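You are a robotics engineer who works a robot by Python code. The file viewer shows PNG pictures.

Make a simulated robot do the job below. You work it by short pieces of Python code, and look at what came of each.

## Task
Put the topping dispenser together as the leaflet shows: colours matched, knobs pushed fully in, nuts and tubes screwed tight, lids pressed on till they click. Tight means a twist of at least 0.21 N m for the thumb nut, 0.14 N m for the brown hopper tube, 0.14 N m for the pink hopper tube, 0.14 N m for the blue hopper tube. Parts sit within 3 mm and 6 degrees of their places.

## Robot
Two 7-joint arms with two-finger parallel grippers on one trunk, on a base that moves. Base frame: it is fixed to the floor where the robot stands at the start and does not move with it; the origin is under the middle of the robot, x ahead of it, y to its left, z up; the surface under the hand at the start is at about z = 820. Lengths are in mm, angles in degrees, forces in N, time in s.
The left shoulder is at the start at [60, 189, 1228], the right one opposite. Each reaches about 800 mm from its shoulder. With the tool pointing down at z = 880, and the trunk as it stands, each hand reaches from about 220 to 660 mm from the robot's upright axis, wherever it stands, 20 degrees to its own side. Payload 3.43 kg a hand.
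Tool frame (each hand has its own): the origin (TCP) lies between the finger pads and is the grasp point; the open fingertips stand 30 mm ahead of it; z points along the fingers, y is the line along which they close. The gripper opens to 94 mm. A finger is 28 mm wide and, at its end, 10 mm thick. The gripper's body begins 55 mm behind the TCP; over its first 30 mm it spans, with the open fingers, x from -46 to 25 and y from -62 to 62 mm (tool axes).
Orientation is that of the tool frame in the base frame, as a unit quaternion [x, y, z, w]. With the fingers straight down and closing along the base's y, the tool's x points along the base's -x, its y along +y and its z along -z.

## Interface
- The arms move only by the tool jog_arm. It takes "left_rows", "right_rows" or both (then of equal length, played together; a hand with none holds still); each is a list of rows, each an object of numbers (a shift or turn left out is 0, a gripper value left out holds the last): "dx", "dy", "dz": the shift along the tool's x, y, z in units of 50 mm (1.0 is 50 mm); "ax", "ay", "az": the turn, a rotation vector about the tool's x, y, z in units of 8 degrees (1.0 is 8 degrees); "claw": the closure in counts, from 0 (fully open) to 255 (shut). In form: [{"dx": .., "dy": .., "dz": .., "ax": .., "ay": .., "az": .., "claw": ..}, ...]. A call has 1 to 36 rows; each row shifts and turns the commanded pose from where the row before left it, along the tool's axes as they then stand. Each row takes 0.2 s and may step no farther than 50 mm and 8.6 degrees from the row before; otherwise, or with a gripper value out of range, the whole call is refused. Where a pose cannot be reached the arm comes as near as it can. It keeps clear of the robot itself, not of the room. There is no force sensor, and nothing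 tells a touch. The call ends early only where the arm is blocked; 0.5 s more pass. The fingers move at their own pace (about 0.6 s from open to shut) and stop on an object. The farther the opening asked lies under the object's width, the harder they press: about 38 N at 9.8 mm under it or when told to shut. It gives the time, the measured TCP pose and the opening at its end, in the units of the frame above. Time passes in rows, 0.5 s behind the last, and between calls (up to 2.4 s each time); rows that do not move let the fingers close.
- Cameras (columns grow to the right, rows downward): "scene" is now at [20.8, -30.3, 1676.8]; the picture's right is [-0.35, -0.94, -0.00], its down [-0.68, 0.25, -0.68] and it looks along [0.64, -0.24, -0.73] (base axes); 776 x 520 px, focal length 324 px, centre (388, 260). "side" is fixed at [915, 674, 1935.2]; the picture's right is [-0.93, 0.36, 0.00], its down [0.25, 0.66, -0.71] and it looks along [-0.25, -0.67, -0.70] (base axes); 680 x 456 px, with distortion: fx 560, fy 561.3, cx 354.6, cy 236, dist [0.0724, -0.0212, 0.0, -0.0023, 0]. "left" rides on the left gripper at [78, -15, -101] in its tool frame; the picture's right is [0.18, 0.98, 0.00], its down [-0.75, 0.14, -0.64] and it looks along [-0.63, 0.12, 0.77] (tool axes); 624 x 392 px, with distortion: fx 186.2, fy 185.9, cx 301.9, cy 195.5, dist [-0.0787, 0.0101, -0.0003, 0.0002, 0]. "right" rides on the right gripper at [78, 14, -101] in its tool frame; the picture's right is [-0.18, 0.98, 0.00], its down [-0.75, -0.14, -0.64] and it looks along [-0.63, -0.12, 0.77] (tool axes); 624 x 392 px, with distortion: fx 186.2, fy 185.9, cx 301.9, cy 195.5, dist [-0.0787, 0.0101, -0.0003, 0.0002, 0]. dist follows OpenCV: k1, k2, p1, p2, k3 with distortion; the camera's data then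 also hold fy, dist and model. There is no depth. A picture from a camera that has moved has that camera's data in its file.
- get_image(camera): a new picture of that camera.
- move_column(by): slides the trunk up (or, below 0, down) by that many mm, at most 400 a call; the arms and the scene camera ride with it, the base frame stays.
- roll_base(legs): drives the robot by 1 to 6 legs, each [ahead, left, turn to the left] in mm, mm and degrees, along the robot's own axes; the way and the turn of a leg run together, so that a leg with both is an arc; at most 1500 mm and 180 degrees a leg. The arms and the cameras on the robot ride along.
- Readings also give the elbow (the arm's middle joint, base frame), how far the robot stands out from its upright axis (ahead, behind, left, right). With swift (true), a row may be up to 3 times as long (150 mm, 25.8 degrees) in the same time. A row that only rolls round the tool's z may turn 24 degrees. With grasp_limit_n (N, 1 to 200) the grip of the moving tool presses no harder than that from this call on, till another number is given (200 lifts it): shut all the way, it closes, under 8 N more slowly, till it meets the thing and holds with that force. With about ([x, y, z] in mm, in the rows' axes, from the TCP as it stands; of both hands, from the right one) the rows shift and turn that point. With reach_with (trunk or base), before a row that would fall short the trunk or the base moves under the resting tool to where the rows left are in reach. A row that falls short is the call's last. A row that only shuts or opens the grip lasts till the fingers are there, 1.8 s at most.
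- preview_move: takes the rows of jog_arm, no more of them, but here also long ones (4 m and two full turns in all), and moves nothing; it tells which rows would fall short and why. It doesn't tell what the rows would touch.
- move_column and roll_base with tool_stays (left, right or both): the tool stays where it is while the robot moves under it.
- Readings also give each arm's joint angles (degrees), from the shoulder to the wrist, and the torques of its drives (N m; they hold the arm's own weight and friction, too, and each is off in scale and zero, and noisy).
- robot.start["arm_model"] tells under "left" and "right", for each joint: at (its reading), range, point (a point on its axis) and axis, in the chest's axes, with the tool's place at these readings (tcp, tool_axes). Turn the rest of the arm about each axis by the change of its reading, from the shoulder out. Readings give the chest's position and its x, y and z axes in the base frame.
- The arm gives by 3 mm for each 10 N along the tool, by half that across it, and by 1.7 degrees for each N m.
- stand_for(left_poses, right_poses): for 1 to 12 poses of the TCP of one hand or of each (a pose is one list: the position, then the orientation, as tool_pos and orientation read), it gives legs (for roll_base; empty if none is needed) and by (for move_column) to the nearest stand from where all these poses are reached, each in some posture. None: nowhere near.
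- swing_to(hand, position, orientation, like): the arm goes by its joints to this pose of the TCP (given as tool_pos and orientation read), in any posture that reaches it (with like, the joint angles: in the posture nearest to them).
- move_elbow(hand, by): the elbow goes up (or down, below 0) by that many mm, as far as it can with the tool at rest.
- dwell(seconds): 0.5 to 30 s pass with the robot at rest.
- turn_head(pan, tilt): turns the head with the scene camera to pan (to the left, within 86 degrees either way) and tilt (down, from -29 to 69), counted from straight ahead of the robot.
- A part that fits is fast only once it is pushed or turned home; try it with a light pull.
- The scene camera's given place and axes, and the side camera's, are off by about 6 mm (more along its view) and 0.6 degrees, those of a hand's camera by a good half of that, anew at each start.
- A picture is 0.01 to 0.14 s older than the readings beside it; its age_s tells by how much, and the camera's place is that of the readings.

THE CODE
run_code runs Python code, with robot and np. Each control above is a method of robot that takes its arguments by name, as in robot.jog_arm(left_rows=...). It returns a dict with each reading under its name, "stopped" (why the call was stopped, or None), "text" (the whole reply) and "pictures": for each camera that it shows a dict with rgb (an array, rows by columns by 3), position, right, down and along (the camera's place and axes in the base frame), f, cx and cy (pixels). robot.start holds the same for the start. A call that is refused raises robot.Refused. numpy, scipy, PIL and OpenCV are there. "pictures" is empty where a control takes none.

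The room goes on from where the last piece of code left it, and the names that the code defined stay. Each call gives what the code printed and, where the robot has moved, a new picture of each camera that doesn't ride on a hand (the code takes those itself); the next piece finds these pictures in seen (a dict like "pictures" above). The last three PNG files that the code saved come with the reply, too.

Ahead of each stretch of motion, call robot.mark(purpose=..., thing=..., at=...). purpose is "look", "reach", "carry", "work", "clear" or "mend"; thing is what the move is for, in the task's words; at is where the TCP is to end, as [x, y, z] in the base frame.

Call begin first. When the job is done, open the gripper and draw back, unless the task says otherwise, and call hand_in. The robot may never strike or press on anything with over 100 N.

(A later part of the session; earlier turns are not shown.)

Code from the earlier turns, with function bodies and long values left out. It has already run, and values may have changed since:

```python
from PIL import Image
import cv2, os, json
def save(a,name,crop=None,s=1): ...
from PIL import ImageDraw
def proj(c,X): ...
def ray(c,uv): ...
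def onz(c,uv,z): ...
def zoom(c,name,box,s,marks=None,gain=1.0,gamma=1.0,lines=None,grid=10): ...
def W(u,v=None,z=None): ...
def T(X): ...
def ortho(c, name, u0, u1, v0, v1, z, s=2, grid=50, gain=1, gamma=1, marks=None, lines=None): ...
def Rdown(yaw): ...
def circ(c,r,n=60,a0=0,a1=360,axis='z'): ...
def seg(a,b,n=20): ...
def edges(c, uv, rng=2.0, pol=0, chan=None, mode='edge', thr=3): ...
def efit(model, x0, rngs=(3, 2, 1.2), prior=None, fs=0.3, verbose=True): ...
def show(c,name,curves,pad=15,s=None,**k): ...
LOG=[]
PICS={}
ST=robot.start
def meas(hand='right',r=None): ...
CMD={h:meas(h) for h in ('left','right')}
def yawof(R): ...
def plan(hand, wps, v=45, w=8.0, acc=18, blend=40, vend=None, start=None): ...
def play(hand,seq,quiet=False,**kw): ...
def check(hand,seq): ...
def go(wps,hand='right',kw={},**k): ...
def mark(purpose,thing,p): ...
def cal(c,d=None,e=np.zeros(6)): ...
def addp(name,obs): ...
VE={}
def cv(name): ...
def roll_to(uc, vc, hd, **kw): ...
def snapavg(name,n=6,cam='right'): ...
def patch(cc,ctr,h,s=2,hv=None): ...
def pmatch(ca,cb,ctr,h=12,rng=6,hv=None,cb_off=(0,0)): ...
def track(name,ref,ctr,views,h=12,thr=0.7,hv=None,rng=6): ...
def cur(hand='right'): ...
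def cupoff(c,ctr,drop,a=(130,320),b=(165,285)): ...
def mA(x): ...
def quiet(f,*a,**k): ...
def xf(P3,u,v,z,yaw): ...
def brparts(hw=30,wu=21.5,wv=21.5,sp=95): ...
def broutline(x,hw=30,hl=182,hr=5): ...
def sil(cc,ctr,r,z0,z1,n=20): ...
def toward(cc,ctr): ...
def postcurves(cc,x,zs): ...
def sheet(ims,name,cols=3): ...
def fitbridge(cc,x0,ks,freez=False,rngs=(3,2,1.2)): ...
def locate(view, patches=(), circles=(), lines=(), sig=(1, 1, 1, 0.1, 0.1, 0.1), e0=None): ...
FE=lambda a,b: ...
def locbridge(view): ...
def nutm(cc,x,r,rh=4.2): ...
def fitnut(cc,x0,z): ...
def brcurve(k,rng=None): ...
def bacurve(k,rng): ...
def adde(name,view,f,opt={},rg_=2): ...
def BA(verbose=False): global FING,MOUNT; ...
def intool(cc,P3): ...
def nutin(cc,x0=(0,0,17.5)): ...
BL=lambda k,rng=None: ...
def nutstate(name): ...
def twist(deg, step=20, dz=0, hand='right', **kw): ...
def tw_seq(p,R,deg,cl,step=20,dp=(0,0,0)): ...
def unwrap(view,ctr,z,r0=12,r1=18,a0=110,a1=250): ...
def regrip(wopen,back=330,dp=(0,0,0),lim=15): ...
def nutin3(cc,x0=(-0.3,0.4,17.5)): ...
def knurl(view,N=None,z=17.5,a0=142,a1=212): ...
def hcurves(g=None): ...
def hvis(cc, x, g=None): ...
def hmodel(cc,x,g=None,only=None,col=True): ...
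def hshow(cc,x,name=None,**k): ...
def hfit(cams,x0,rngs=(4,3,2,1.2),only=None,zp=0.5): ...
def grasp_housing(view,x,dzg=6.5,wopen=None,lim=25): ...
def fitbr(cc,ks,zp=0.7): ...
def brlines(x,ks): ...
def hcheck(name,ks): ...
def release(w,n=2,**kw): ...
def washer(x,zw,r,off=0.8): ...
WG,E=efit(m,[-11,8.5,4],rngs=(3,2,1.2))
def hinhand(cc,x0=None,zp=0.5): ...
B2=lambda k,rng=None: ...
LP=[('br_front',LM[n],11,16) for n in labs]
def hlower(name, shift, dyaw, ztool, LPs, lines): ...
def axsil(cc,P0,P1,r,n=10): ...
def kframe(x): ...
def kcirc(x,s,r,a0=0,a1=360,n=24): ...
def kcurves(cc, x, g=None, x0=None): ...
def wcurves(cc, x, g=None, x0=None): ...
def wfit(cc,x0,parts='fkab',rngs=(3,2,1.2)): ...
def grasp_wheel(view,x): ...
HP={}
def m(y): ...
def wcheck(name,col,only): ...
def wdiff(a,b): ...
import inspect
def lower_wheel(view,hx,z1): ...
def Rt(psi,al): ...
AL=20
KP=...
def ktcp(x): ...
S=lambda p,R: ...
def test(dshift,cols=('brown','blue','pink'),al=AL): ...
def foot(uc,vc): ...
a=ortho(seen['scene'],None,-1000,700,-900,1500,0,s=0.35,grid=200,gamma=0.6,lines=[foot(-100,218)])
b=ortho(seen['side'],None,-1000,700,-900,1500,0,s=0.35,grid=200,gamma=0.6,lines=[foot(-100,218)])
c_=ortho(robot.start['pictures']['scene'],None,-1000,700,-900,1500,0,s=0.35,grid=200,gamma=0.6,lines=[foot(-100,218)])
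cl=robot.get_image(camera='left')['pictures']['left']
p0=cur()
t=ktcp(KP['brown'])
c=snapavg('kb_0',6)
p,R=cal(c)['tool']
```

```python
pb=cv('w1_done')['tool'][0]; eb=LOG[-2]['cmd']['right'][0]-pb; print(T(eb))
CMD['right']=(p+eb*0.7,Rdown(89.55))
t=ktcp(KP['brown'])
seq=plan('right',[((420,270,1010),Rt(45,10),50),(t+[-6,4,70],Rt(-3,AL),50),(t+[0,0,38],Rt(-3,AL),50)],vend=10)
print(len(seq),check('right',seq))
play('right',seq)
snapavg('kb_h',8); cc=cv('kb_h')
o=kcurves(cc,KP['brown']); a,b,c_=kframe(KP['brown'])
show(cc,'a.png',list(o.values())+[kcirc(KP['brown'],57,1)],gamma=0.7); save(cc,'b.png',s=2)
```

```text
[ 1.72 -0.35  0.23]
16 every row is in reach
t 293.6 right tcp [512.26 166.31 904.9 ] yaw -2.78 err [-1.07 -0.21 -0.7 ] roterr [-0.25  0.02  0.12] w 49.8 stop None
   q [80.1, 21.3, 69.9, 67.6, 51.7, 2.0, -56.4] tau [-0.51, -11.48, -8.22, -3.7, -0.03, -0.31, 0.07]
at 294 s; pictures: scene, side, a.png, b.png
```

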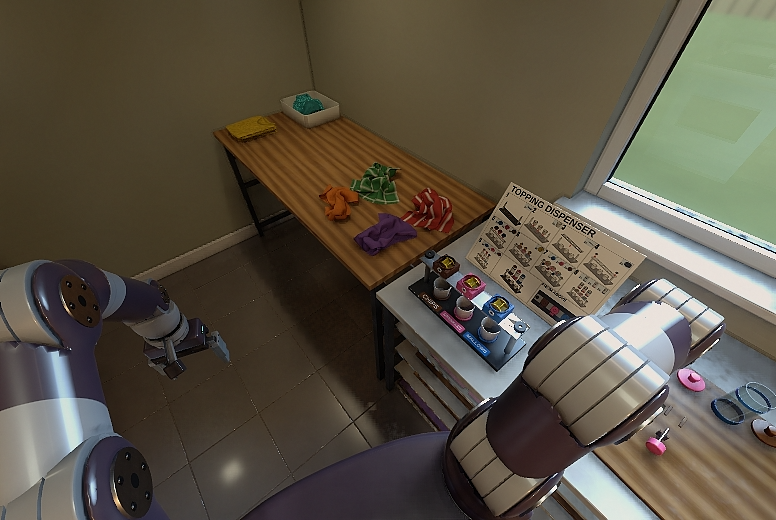

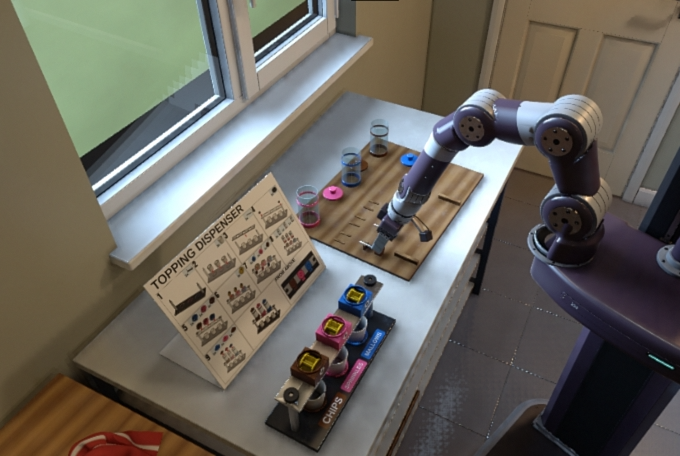

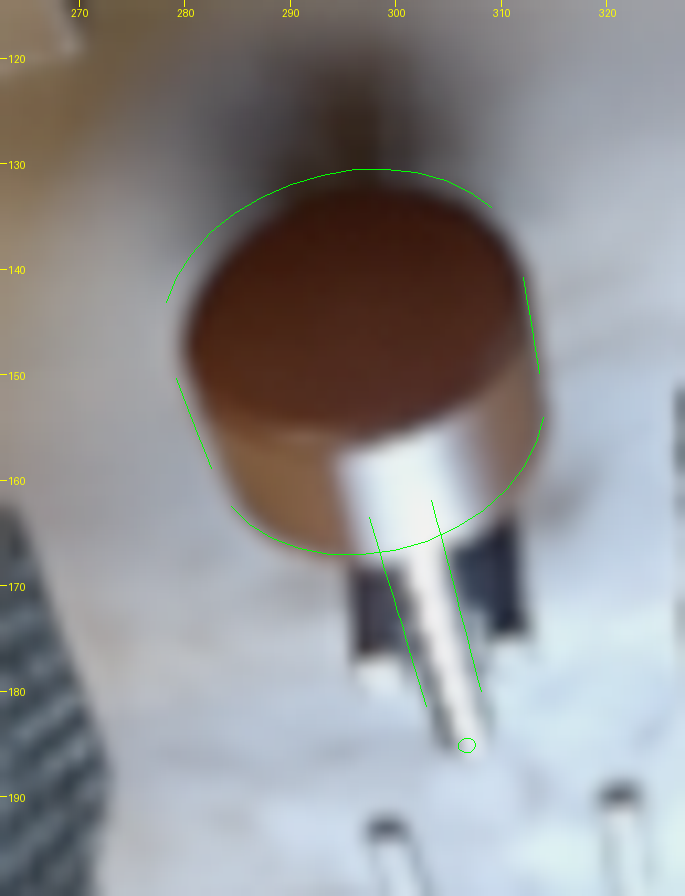

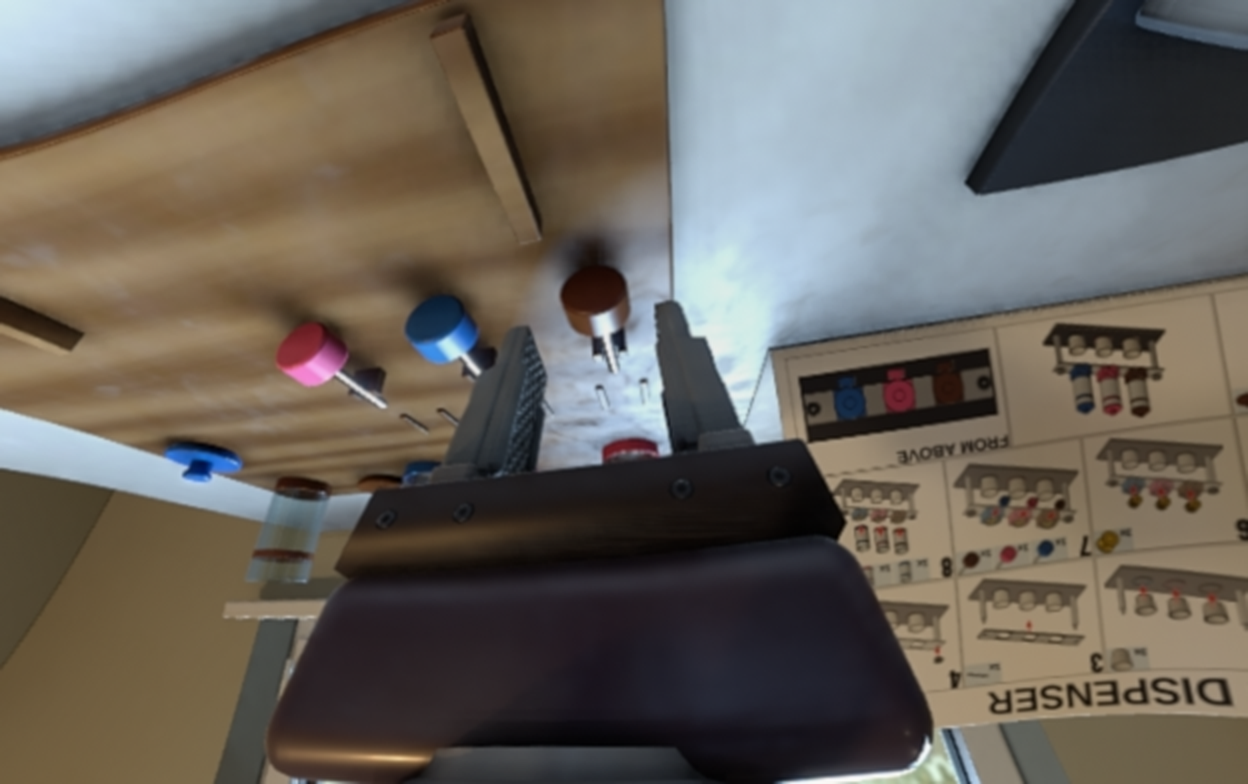

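```python
def khead(cams,x0,rngs=(3,2,1.2),free=(0,1),g=None,prior=None):
    x0=np.array(x0,float); free=list(free)
    def full(y): x=x0.copy(); x[free]=y; return x
    def m(y): return [(cc,P3,{}) for cc in cams for k,P3 in kcurves(cc,full(y),g,x0).items() if k[0] in 'hf']
    y,E=efit(m,x0[free],rngs=rngs,prior=prior or [9]*len(free)); return full(y)
ims=[]
for v in ['w3_h','w3_g','w2_h','w2_g','w1_h','w1_g','kb_h']:
    cc=cv(v)
    for col in ['brown','blue','pink']:
        uv=proj(cc,W(KP[col][:3]))
        if 15<uv[1]<225 and 20<uv[0]<600:
            print(v,col,end=' '); x=khead([cc],KP[col]+[0,0,-0.5,0,0])
            if col=='brown': ims.append(show(cc,None,list(kcurves(cc,x).values())+[kcirc(x,57,1)],s=6,gamma=0.7,pad=8))
sheet(ims,'a.png',2)
```

```text
w3_h brown fit [535.42 165.04] n 41 rms 0.54 med 0.29
w3_h blue fit [531.31  85.64] n 33 rms 0.28 med 0.12
w3_g brown fit [533.79 163.96] n 39 rms 0.46 med 0.26
w3_g blue fit [529.84  84.54] n 30 rms 0.30 med 0.19
w2_h brown fit [533.61 164.72] n 39 rms 0.58 med 0.23
w2_h blue fit [529.91  85.26] n 38 rms 0.46 med 0.18
w2_h pink fit [525.55   5.49] n 38 rms 0.40 med 0.20
w2_g brown fit [534.6  164.27] n 40 rms 0.30 med 0.18
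w2_g blue fit [530.82  84.76] n 40 rms 0.39 med 0.26
w2_g pink fit [526.55   4.81] n 30 rms 0.28 med 0.18
w1_h blue fit [530.87  85.12] n 39 rms 0.41 med 0.13
w1_h pink fit [526.58   4.86] n 34 rms 0.32 med 0.11
w1_g blue fit [530.74  86.24] n 36 rms 0.37 med 0.15
w1_g pink fit [526.43   5.9 ] n 39 rms 0.34 med 0.12
kb_h brown fit [536.82 166.  ] n 41 rms 0.33 med 0.21
kb_h blue fit [532.86  85.47] n 42 rms 0.36 med 0.25
kb_h pink fit [529.06   4.76] n 40 rms 0.47 med 0.22
at 294 s; pictures: a.png
```

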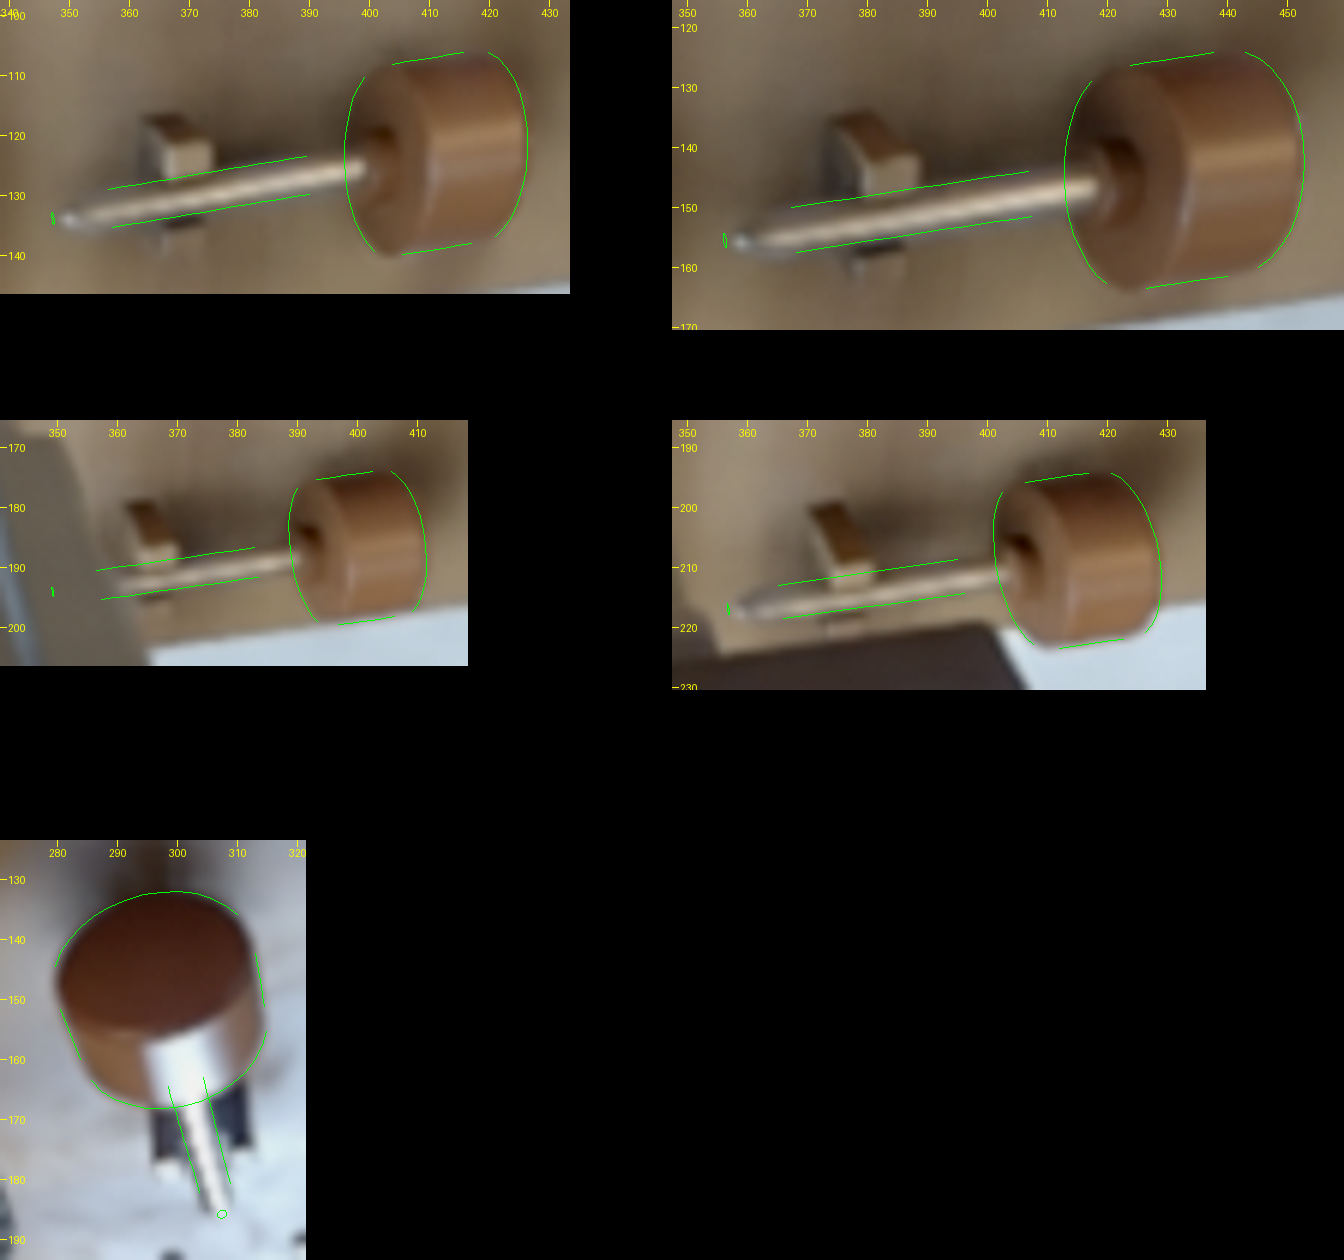

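```python
for col in KP:
    N=[]
    for v in ['w3_h','w3_g','w2_h','w2_g','w1_h','w1_g','kb_h']:
        cc=cv(v); x=KP[col].copy(); uv=proj(cc,W(x[:3]))
        if not(15<uv[1]<225 and 20<uv[0]<600) or v=='kb_h': continue
        a,b,c_=kframe(x); P=seg(x[:3]+a*12,x[:3]+a*(47 if (v,col)!=('w2_h','brown') else 36),20)
        e,n,ok=edges(cc,proj(cc,W(P)),3,pol=1,mode='ridge',thr=8)
        if ok.sum()<12: continue
        d=T(ray(cc,e[ok])); u_,s_,vt=np.linalg.svd(d); nn=vt[2]*np.sign(vt[2][1]); N.append(nn)
        print(col,v,ok.sum(),'view %.0f'%np.degrees(np.arctan2(-nn[2],nn[1])),'app yaw %.2f'%np.degrees(np.arctan2(-nn[0],nn[1])),'rms px %.2f'%(186*s_[2]/np.sqrt(ok.sum())))
    a=np.linalg.svd(np.array(N))[2][2]; a*=np.sign(a[0]); print(col,'yaw %.2f pitch %.2f'%(np.degrees(np.arctan2(a[1],a[0])),np.degrees(np.arcsin(a[2]))))
```

```text
pink w2_h 20 view -1 app yaw -2.89 rms px 0.05
pink w2_g 19 view -2 app yaw -3.02 rms px 0.04
pink w1_h 20 view -25 app yaw -2.52 rms px 0.10
pink w1_g 20 view -30 app yaw -2.15 rms px 0.13
pink yaw -2.99 pitch 1.27
blue w3_h 20 view -1 app yaw -2.74 rms px 0.06
blue w3_g 20 view -2 app yaw -2.95 rms px 0.04
blue w2_h 20 view -24 app yaw -2.49 rms px 0.09
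blue w2_g 20 view -30 app yaw -2.03 rms px 0.12
blue w1_h 19 view -42 app yaw -1.51 rms px 0.08
blue w1_g 20 view -49 app yaw -1.31 rms px 0.10
blue yaw -2.91 pitch 1.41
brown w3_h 20 view -24 app yaw -1.94 rms px 0.10
brown w3_g 20 view -31 app yaw -2.02 rms px 0.11
brown w2_h 20 view -42 app yaw -0.54 rms px 0.07
brown w2_g 20 view -49 app yaw -0.69 rms px 0.12
brown yaw -3.08 pitch 2.31
at 294 s; pictures: none, as the robot has not moved
```

```python
def relmove(view,p_goal,R_goal):
    # commanded pose that brings the tool, as seen in this view, to the goal
    cc=cv(view); p,R=cc['tool']; pc,Rc=CMD['right']
    return T(pc)+(np.asarray(p_goal,float)-T(p)), R_goal@R.T@Rc
def grasp_knob(view,x):
    t=ktcp(x); p,R=relmove(view,t,Rt(-3.0,21.5)); print(t,p)
    seq=plan('right',[(p+[0,0,14],R,46),(p,R,46)],blend=6,vend=6,v=20)
    print(check('right',seq))
    play('right',seq+[(seq[-1][0],seq[-1][1],255)],grasp_limit_n=25)
xk=np.array([535.6,166.0,848.4,-3.0,1.5])
grasp_knob('kb_h',xk)
snapavg('kb_g',8); cc=cv('kb_g')
x=khead([cc],xk); print(x,T(cc['tool'][0]))
show(cc,'a.png',list(kcurves(cc,x).values())+[kcirc(x,56,1)],gamma=0.7)
```

```text
[514.73 167.09 868.  ] [515.11 166.91 868.42]
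every row is in reach
t 296.0 right tcp [514.88 166.29 868.  ] yaw -3.09 err [-0.23 -0.63 -0.42] roterr [0.07 0.18 0.06] w 30.5 stop None
   q [80.3, 24.0, 81.9, 51.3, 52.8, 2.7, -57.4] tau [-0.55, -10.78, -8.31, -3.51, -0.1, -0.33, 0.12]
fit [533.87 167.4 ] n 28 rms 0.51 med 0.47
[533.87 167.4  848.4   -3.     1.5 ] [514.37 167.   867.77]
at 296 s; pictures: scene, side, a.png
```

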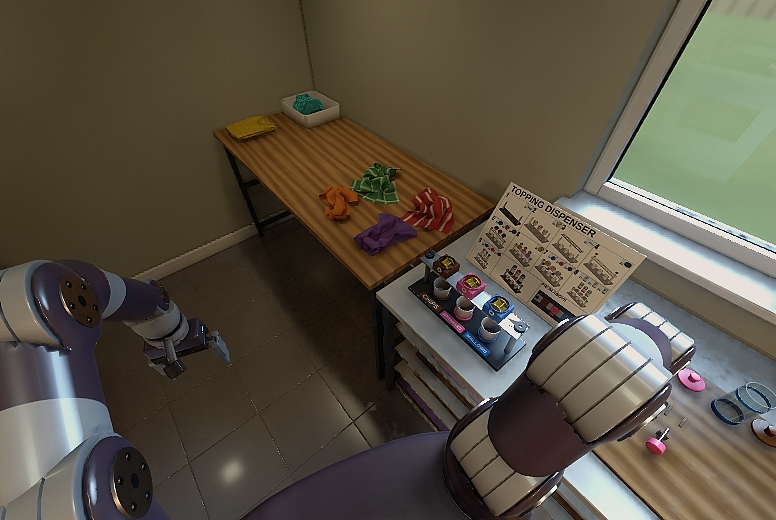

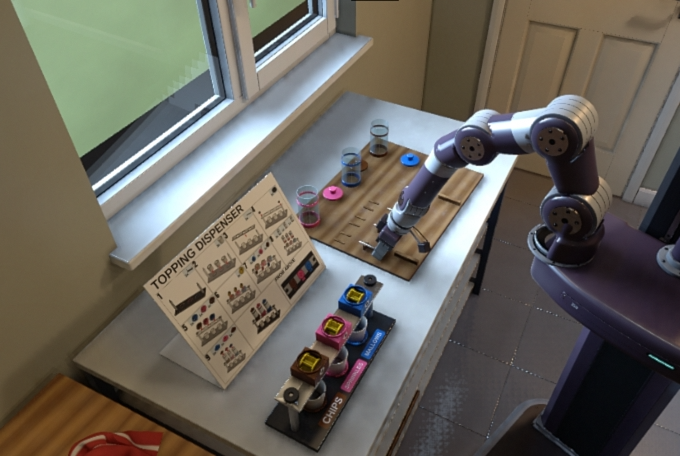

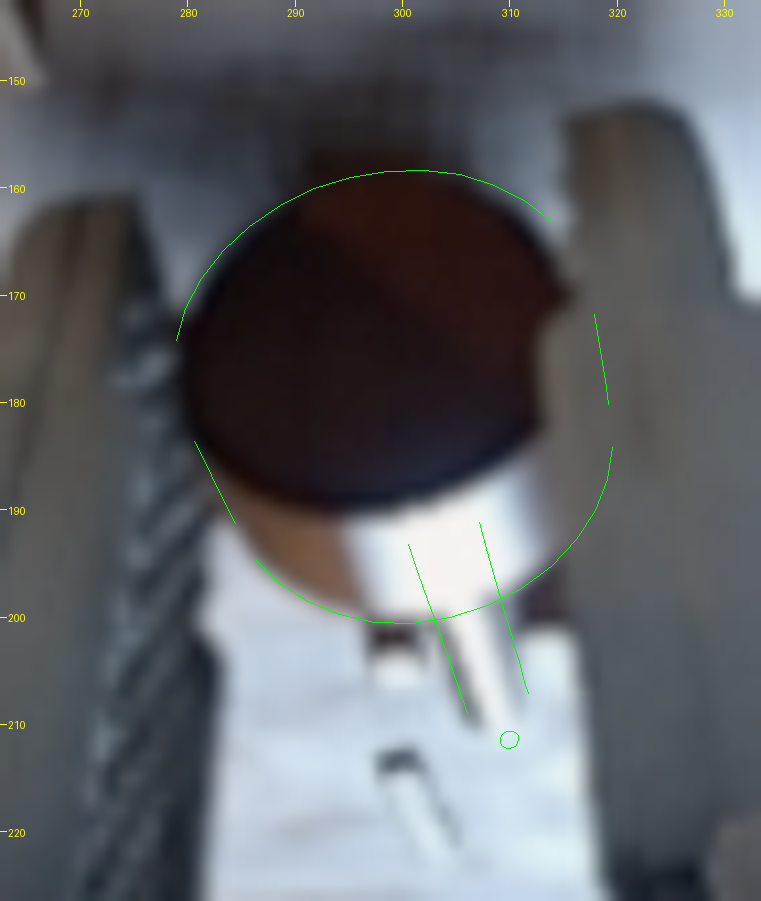

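```python
def kheld(cc,x0,zsig=1.0):
    x0=np.array(x0,float)
    def cs(y):
        x=np.r_[y,x0[3:]]
        return [kcirc(x,-16,15.8,-130,-25,12),kcirc(x,-16,15.8,55,150,12),kcirc(x,0,15.8,60,140,10),kcirc(x,-16,15.8,205,228,4)]
    y,E=efit(lambda y:[(cc,P,{}) for P in cs(y)],x0[:3],rngs=(2.5,1.5,1),prior=[5,5,zsig]); return np.r_[y,x0[3:]],cs(y)
for zs in (0.05,5): x,cs=kheld(cc,xk,zs)
show(cc,'a.png',cs+list(kcurves(cc,x).values())[2:4]+[kcirc(x,56,1)],gamma=0.6)
cc_=cv('kb_h')
for zs in (0.05,5): kheld(cc_,xk,zs)
h=HP['brown']; p0=cur(); R0=CMD['right'][1]
seq=plan('right',[(p0+[-3,0,60],None),((420,270,1020),Rt(-0.3,20)),((325,380,1015),None),((325,h[1]-35,995),None),((341,h[1],990.5),None)],vend=8)
print(len(seq),check('right',seq))
```

```text
fit [534.23 167.04 848.36] n 37 rms 0.36 med 0.20
fit [536.48 166.42 846.74] n 37 rms 0.28 med 0.23
fit [536.29 166.27 848.39] n 37 rms 0.41 med 0.30
fit [537.31 166.03 847.33] n 37 rms 0.39 med 0.21
18 every row is in reach
at 296 s; pictures: scene, side, a.png
```

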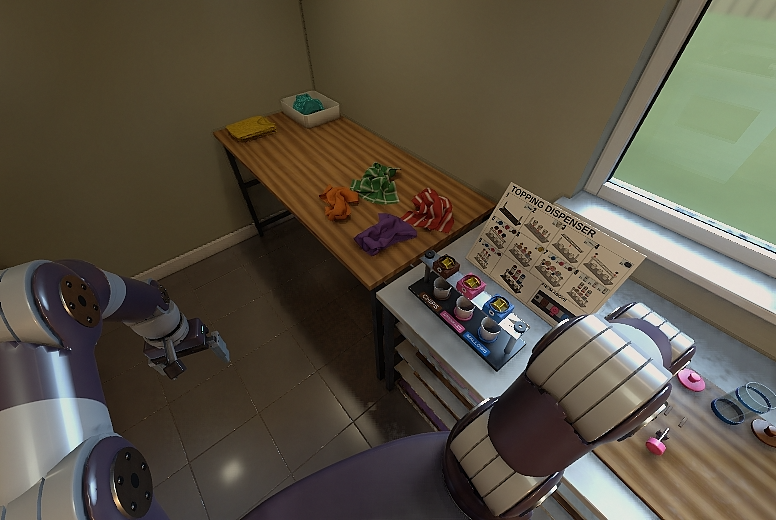

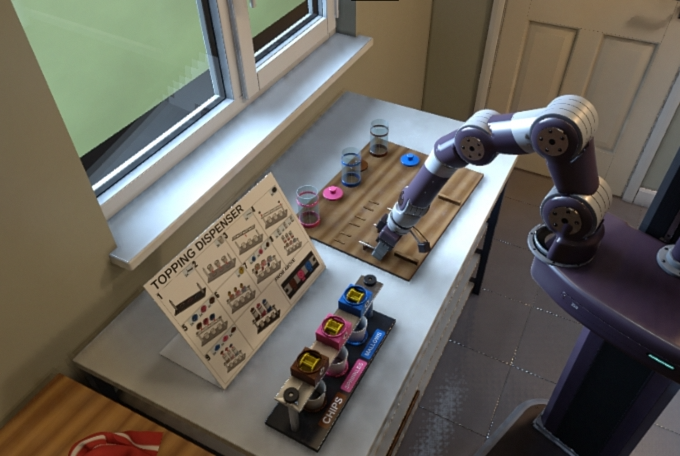

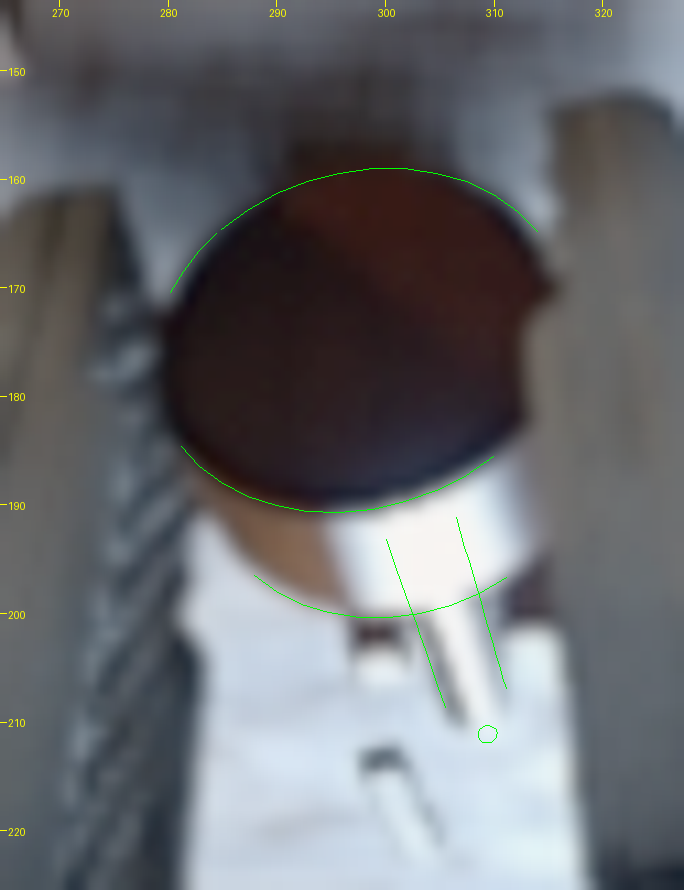

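```python
def k2tool(cc,x):
    p,R=cc['tool']; return (W(x[:3])-p)@R, W(kframe(x)[0])@R
def k2world(cc,kt):
    p,R=cc['tool']; a=T(R@kt[1]); return np.r_[T(p+R@kt[0]),np.degrees(np.arctan2(a[1],a[0])),np.degrees(np.arcsin(a[2]))]
KT=k2tool(cv('kb_g'),np.array([535.6,166.6,847.4,-3.1,1.5])); print(KT)
mark('carry','brown knob',(341,h[1],991.7))
seq=plan('right',[(p0+[-3,0,60],None),((420,270,1020),Rt(-0.3,20)),((325,380,1015),None),((325,h[1]-35,996),None),((341,h[1],991.7),None)],vend=8)
play('right',seq)
snapavg('kb_1',10); cc=cv('kb_1'); x=k2world(cc,KT); print(x,T(cc['tool'][0]))
o=hcurves()
show(cc,'a.png',list(kcurves(cc,x).values())+[kcirc(x,56,1),washer(h,WG[0],WG[1]),washer(h,WG[0],WG[2])]+[xf(o[k],*h) for k in ['tF','bF','vFR','vFL'] if k in o],gamma=0.6,pad=6); save(cc,'b.png',s=2); print(o.keys())
```

```text
(array([-12.43,   0.61,  26.67]), array([-0.94, -0.  ,  0.34]))
t 300.0 right tcp [338.87 623.97 990.6 ] yaw -0.47 err [-2.13 -1.56 -1.1 ] roterr [-0.1  -0.09 -0.21] w 30.5 stop None
   q [5.0, 50.3, 2.1, 95.7, 140.6, -29.9, -78.3] tau [-0.11, -15.02, -8.53, -3.84, -0.31, -0.1, 0.11]
[360.28 625.76 969.76  -0.53   0.29] [339.48 625.35 990.58]
dict_keys(['tF', 'tK', 'tR', 'tL', 'bF', 'bK', 'bR', 'bL', 'vFR', 'vFL', 'vKR', 'vKL', 'col', 'cF', 'cK', 'cR', 'cL'])
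at 300 s; pictures: scene, side, a.png, b.png
```

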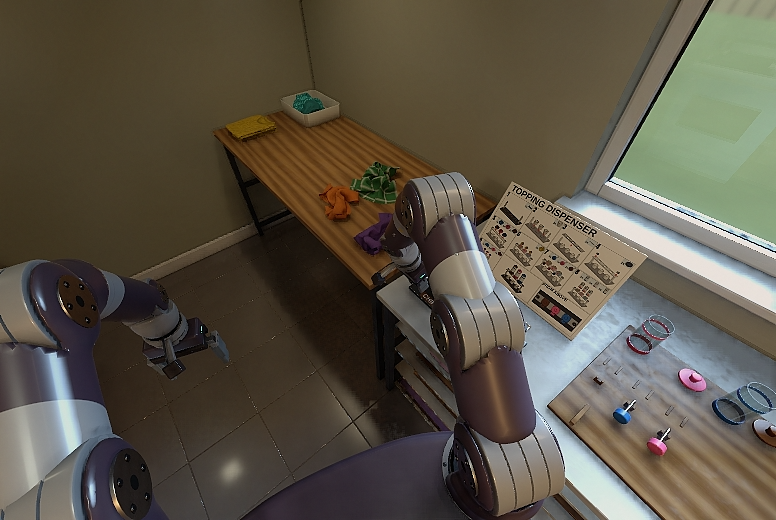

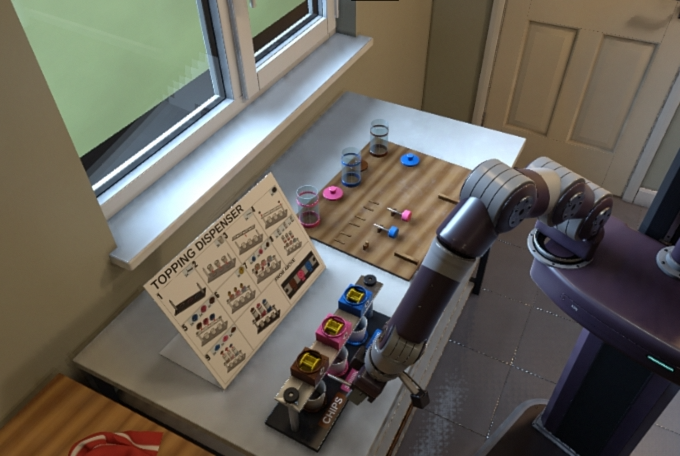

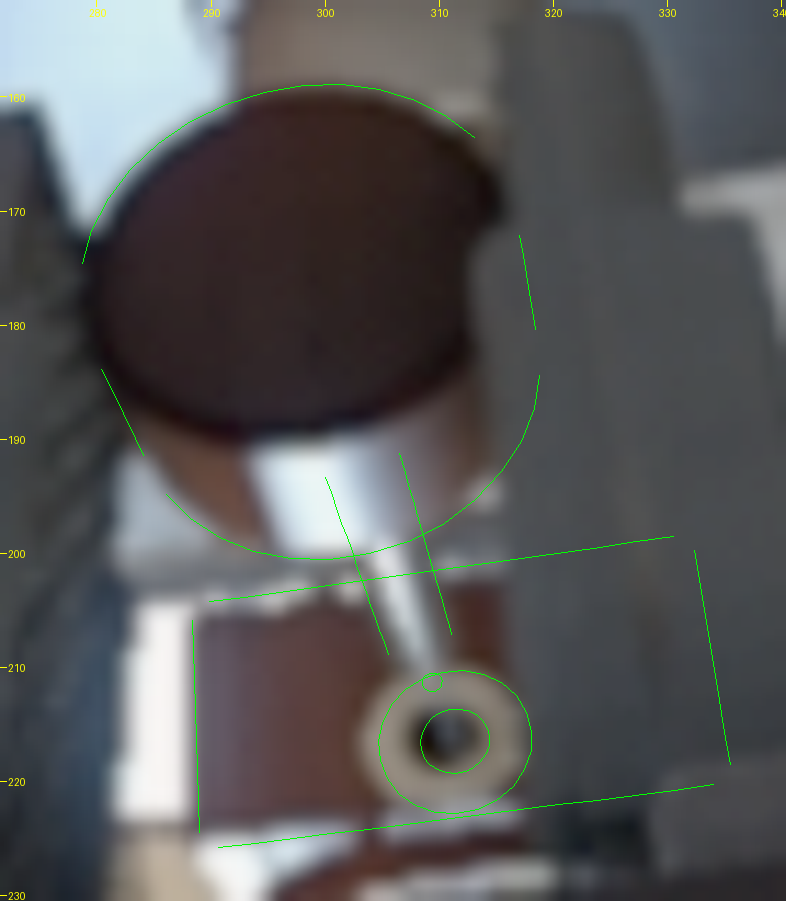

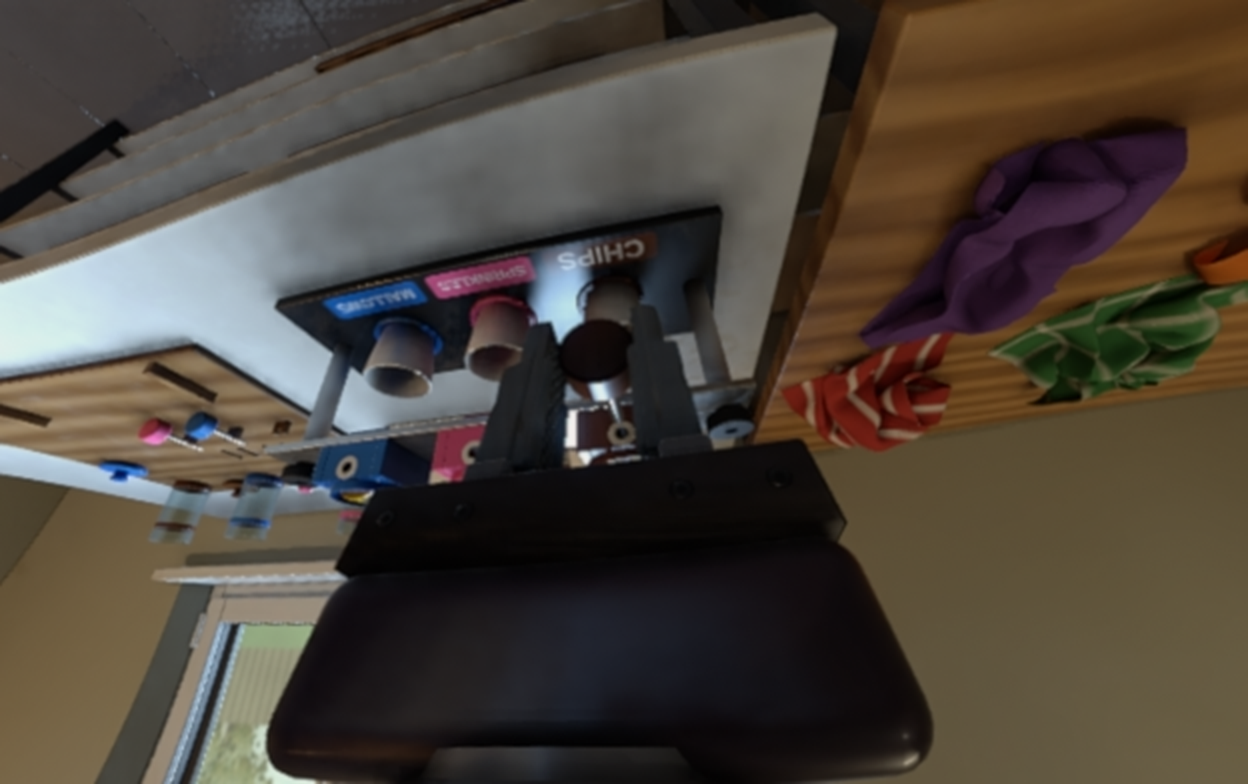

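```python
def wafit(cc,h,rngs=(2,1.2,1),arc=(-60,240),inner=True):
    h=np.array(h,float)
    def cs(y):
        c0=np.array([h[0]-28.7,y[0],y[1]]); return [circ(c0,y[2],28,arc[0],arc[1],axis='u')]+([circ(c0,y[3],14,arc[0],arc[1],axis='u')] if inner else [])
    y0=[h[1]-28.7*np.radians(h[3]),h[2]+WG[0],8.3,3.7]
    y,E=efit(lambda y:[(cc,P,{}) for P in cs(y)],y0,rngs=rngs,prior=[5,5,1,1]); return np.array([h[0]-28.7,y[0],y[1]]),cs(y)
wb,cs=wafit(cc,HP['brown']); wl,cs2=wafit(cc,HP['blue'],arc=(0,360))
# shaft: highlight and silhouette
a,b,c_=kframe(x)
def shaft_prof(cc,x,s0,s1):
    a,b,c_=kframe(x); d=T(cc['position'])-x[:3]; d-=a*(d@a); d/=np.linalg.norm(d); nn=np.cross(d,a); nn*=np.sign(nn[1])
    ss=np.arange(s0,s1,0.1); tt=np.arange(-12,12,0.1)
    P=x[:3]+ss[::-1,None,None]*a+tt[None,::-1,None]*nn; uv=proj(cc,W(P)).astype(np.float32)
    im=cv2.remap(cc['rgb'],uv[...,0],uv[...,1],cv2.INTER_CUBIC); im=Image.fromarray((255*(im/255.)**0.7).astype(np.uint8)).resize((480,len(ss)*2)); dr=ImageDraw.Draw(im)
    for t in (-3.3,0,3.3):
        for y in range(0,im.height,20): dr.line([(240+t*20,y),(240+t*20,y+4)],fill=(0,255,0))
    for s in range(int(s0)+5,int(s1),5): dr.text((0,(s1-s)*20-5),str(s),fill=(255,255,0))
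    return im
sheet([show(cc,None,cs+[kcirc(x,56,1),seg(x[:3]+a*20,x[:3]+a*70)],gamma=0.6,pad=8,s=14),shaft_prof(cc,x,25,85)],'a.png')
print(wb,wl,'tip',x[:3]+a*56,'axis at the washer',x[:3]+a*(wb[0]-x[0]))
for zs in (0.05,5): kheld(cc,x,zs)
e=locate('kb_1',patches=LP,sig=(2,2,2,.2,.2,.2)); VE.pop('kb_1')
```

```text
fit [624.43 970.22   8.28   3.79] n 42 rms 0.21 med 0.08
fit [433.36 970.18   8.36   3.32] n 46 rms 0.13 med 0.10
[429.86 624.43 970.22] [429.13 433.36 970.18] tip [416.28 625.24 970.05] axis at the washer [429.85 625.11 970.12]
fit [360.53 625.66 969.75] n 40 rms 0.39 med 0.19
fit [361.24 625.53 969.18] n 40 rms 0.37 med 0.21
  patch [409. 409. 833.] [ 0.39 -0.18  0.  ] 0.78
  patch [409. 461. 833.] [-0.61  0.17  0.  ] 0.70
  patch [409. 503. 833.] None 0.00
  patch [409. 556. 833.] [-0.08  0.33  0.  ] 0.78
  patch [409. 605. 833.] [ 0.12 -0.24  0.  ] 0.84
  patch [409. 648. 833.] [ 0.06 -0.    0.  ] 0.93
locate kb_1 [ 0.06  1.1   0.17  0.01 -0.    0.04] cost 1.6/16 tool [339.54 626.45 990.74] yaw -0.34
at 300 s; pictures: a.png
```

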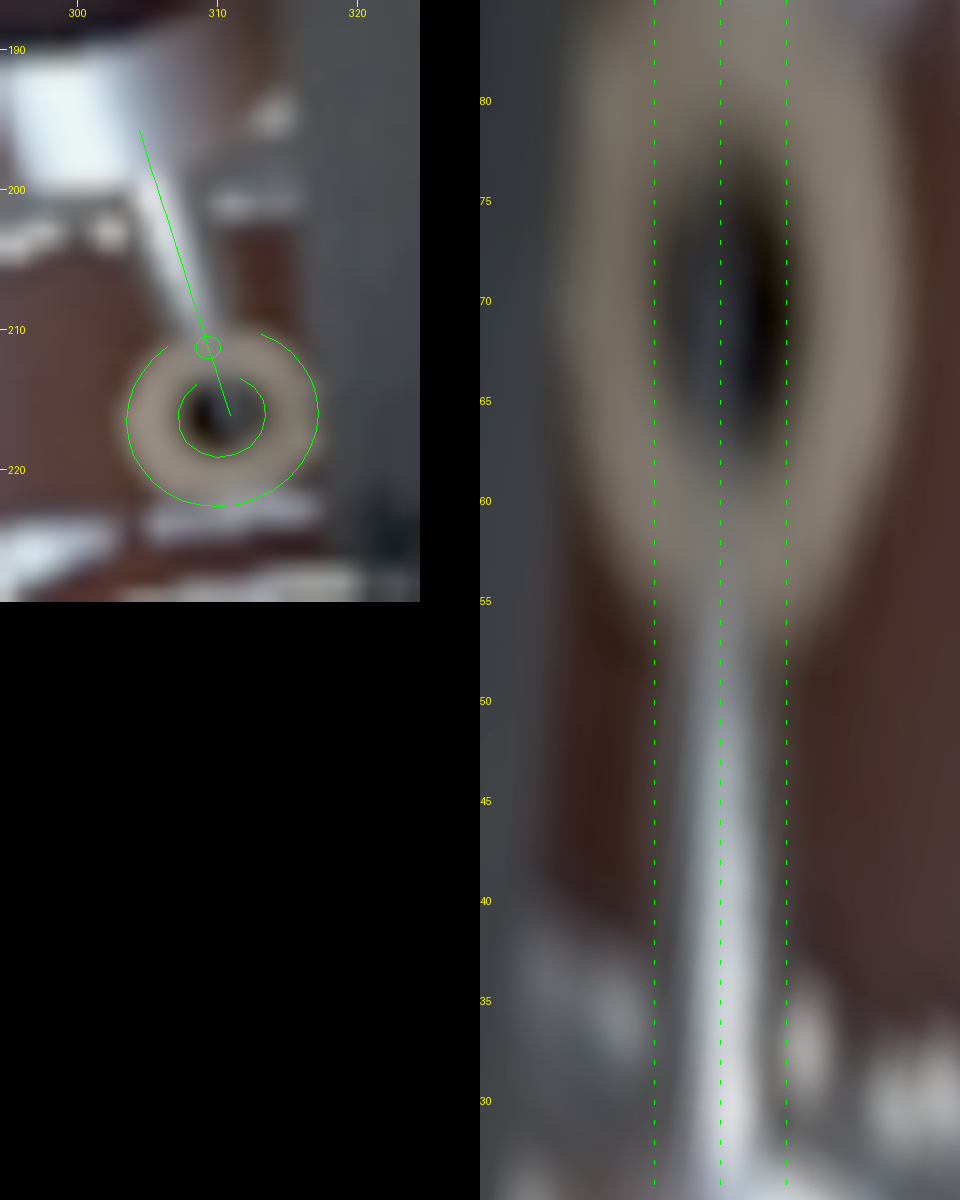

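```python
mark('work','brown knob',(405,625,991))
p0=cur(); go([(p0+[7,-0.55,0.1],None),(p0+[22,-0.62,0.1],None)],v=6,acc=5,blend=3,vend=3)
def kcheck(name,col,inner=False,other='blue'):
    snapavg(name,8); cc=cv(name); x=k2world(cc,KT); a,b,c_=kframe(x); h=HP[col]
    wb,cs=wafit(cc,h,inner=inner,arc=(-30,210))
    print('knob',x,'washer',wb,'axis at washer',x[:3]+a*(wb[0]-x[0]),'gap',wb[0]-x[0]-5); kheld(cc,x,0.05)
    if other: wafit(cc,HP[other],arc=(0,360))
    o=hcurves()
    return show(cc,None,cs+list(kcurves(cc,x).values())[2:]+[xf(o[k],*h) for k in ['tF','bF','vFR']],gamma=0.6,pad=6,s=10)
kcheck('kb_2','brown').save('a.png')
```

```text
t 301.5 right tcp [362.3  626.43 991.1 ] yaw -0.47 err [-0.7   1.52 -0.7 ] roterr [-0.1  -0.09 -0.21] w 30.5 stop None
   q [7.6, 51.6, 1.3, 93.8, 141.9, -30.1, -82.3] tau [-0.13, -15.19, -8.72, -4.04, -0.3, -0.07, 0.03]
fit [626.22 972.2    7.98   3.7 ] n 31 rms 0.56 med 0.38
knob [383.11 626.49 970.08  -0.5    0.27] washer [429.86 626.22 972.2 ] axis at washer [429.85 626.08 970.3 ] gap 41.74957619433616
fit [383.52 626.12 970.07] n 41 rms 0.29 med 0.13
fit [436.11 970.27   8.26   3.66] n 46 rms 0.21 med 0.11
at 301 s; pictures: scene, side, a.png
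```

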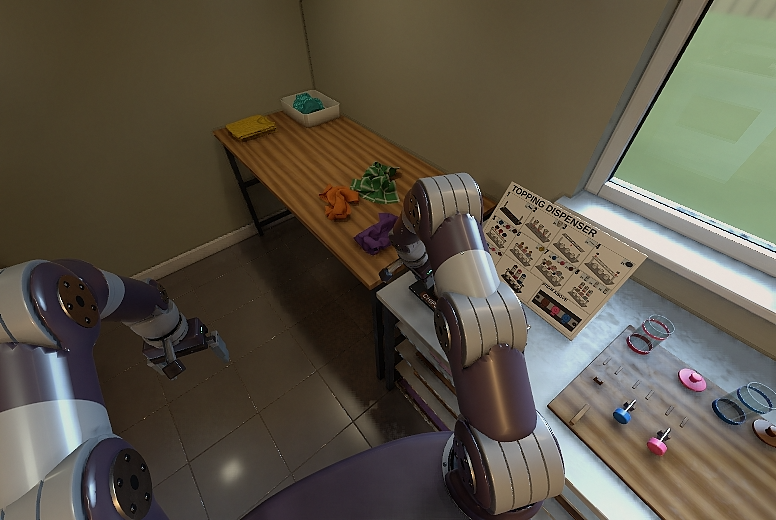

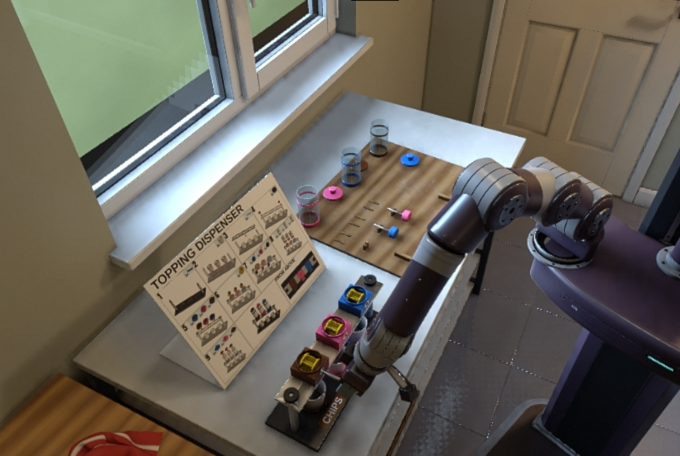

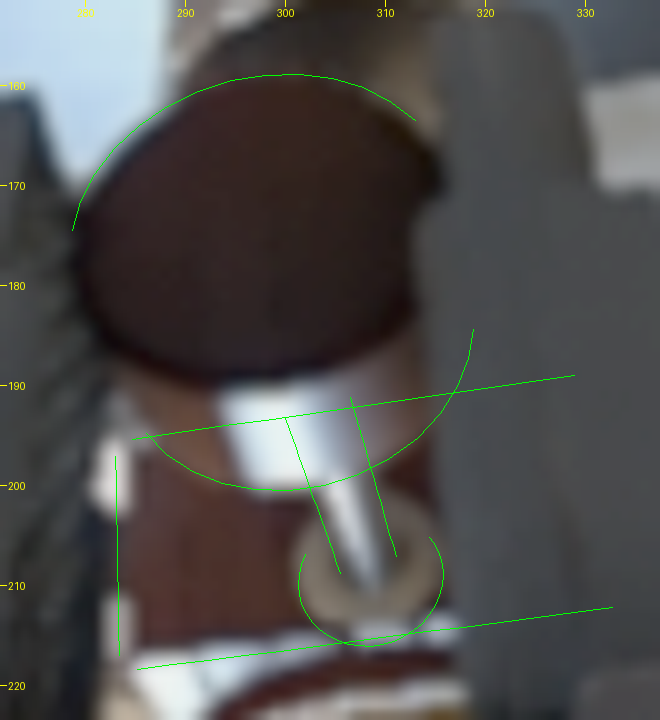

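```python
def wafit(cc,h,rngs=(2,1.2,1),arcs=((0,360),),inner=False,y0=None):
    h=np.array(h,float)
    def cs(y):
        c0=np.array([h[0]-28.7,y[0],y[1]]); return [circ(c0,8.3,max(5,int((b-a)/10)),a,b,axis='u') for a,b in arcs]+([circ(c0,3.7,14,axis='u')] if inner else [])
    y0=y0 or [h[1]-28.7*np.radians(h[3]),970.3]
    y,E=efit(lambda y:[(cc,P,{}) for P in cs(y)],y0,rngs=rngs,prior=[5,5]); return np.array([h[0]-28.7,y[0],y[1]]),cs(y)
ims=[]
for v in ['kb_1','kb_2']:
    VE.pop(v,None); cc=locate(v,patches=[p_ for p_ in LP],sig=(2,2,2,.2,.2,.2)); x=k2world(cc,KT); a=kframe(x)[0]
    wb,cs=wafit(cc,HP['brown'],arcs=((-50,30),(150,235))); wl,_=wafit(cc,HP['blue'])
    print(v,'knob',x,'washer',wb,'axis',x[:3]+a*(wb[0]-x[0]))
    ims.append(show(cc,None,cs+[seg(x[:3]+a*20,x[:3]+a*(wb[0]-x[0]))],gamma=0.6,pad=10,s=12))
sheet(ims,'a.png')
```

```text
patch [409. 409. 833.] [ 0.39 -0.18  0.  ] 0.78
  patch [409. 461. 833.] [-0.61  0.17  0.  ] 0.70
  patch [409. 503. 833.] None 0.00
  patch [409. 556. 833.] [-0.08  0.33  0.  ] 0.78
  patch [409. 605. 833.] [ 0.12 -0.24  0.  ] 0.84
  patch [409. 648. 833.] [ 0.06 -0.    0.  ] 0.93
locate kb_1 [ 0.06  1.1   0.17  0.01 -0.    0.04] cost 1.6/16 tool [339.54 626.45 990.74] yaw -0.34
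fit [625.54 970.52] n 18 rms 0.11 med 0.10
fit [434.73 970.47] n 38 rms 0.14 med 0.11
kb_1 knob [360.34 626.87 969.93  -0.49   0.3 ] washer [429.86 625.54 970.52] axis [429.85 626.28 970.29]
  patch [409. 409. 833.] [ 0.4  -0.28  0.  ] 0.83
  patch [409. 461. 833.] [-0.46  0.07  0.  ] 0.70
  patch [409. 503. 833.] None 0.00
  patch [409. 556. 833.] [-0.03  0.69  0.  ] 0.80
  patch [409. 605. 833.] [ 0.06 -0.19  0.  ] 0.93
  patch [409. 648. 833.] [ 0.05 -0.02  0.  ] 0.95
locate kb_2 [-0.26 -0.67  0.36 -0.    0.    0.01] cost 2.2/16 tool [362.06 625.41 991.27] yaw -0.32
fit [625.37 970.39] n 18 rms 0.34 med 0.25
fit [435.05 970.6 ] n 38 rms 0.20 med 0.11
kb_2 knob [382.84 625.82 970.44  -0.49   0.27] washer [429.86 625.37 970.39] axis [429.85 625.42 970.66]
at 301 s; pictures: a.png
```

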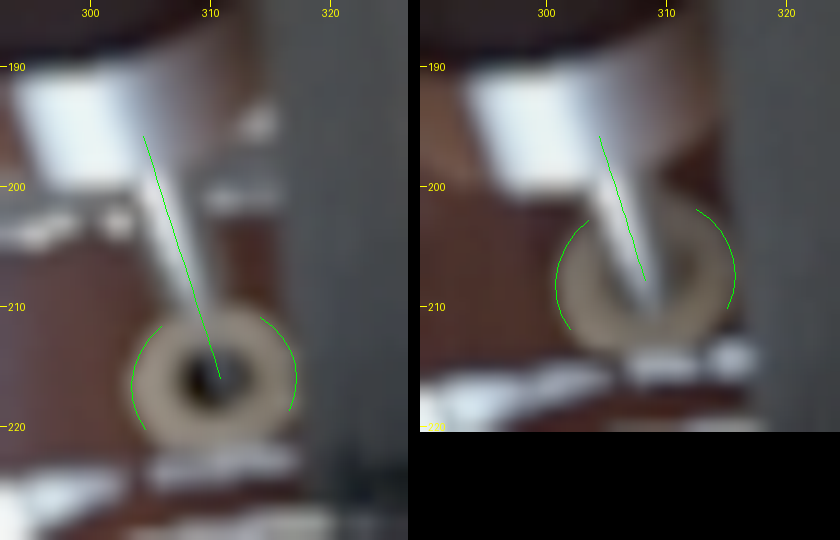

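```python
p0=cur(); go([(p0+[24,-0.1,-0.1],None)],v=6,acc=5,vend=3)
def kcheck(name,col,arcs=((-50,30),(150,235))):
    snapavg(name,8); 
    with quiet(): cc=locate(name,patches=LP,sig=(2,2,2,.2,.2,.2))
    x=k2world(cc,KT); a=kframe(x)[0]; h=HP[col]
    print(name,VE[name],'knob',x,'axis at washer',x[:3]+a*(h[0]-28.7-x[0]),'gap %.1f'%(h[0]-28.7-x[0]-5)); kheld(cc,x,0.05)
    o=hcurves()
    return show(cc,None,[washer(h,-8.5,8.3)]+list(kcurves(cc,x).values())[4:]+[xf(o[k],*h) for k in ['tF','vFR','col']],gamma=0.6,pad=6,s=9)
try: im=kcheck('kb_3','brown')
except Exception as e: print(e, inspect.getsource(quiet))
sd=snapavg('kb_3s',6,'side')
sheet([im,zoom(sd,None,(280,335,380,415),7,gamma=0.7)],'a.png')
```

```text
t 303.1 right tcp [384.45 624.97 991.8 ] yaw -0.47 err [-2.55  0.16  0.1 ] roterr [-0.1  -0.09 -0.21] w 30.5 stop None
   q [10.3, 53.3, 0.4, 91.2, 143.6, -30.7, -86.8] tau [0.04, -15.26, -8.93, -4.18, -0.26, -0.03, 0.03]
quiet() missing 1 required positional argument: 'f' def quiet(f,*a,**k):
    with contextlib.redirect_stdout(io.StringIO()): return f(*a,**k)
at 303 s; pictures: scene, side
```

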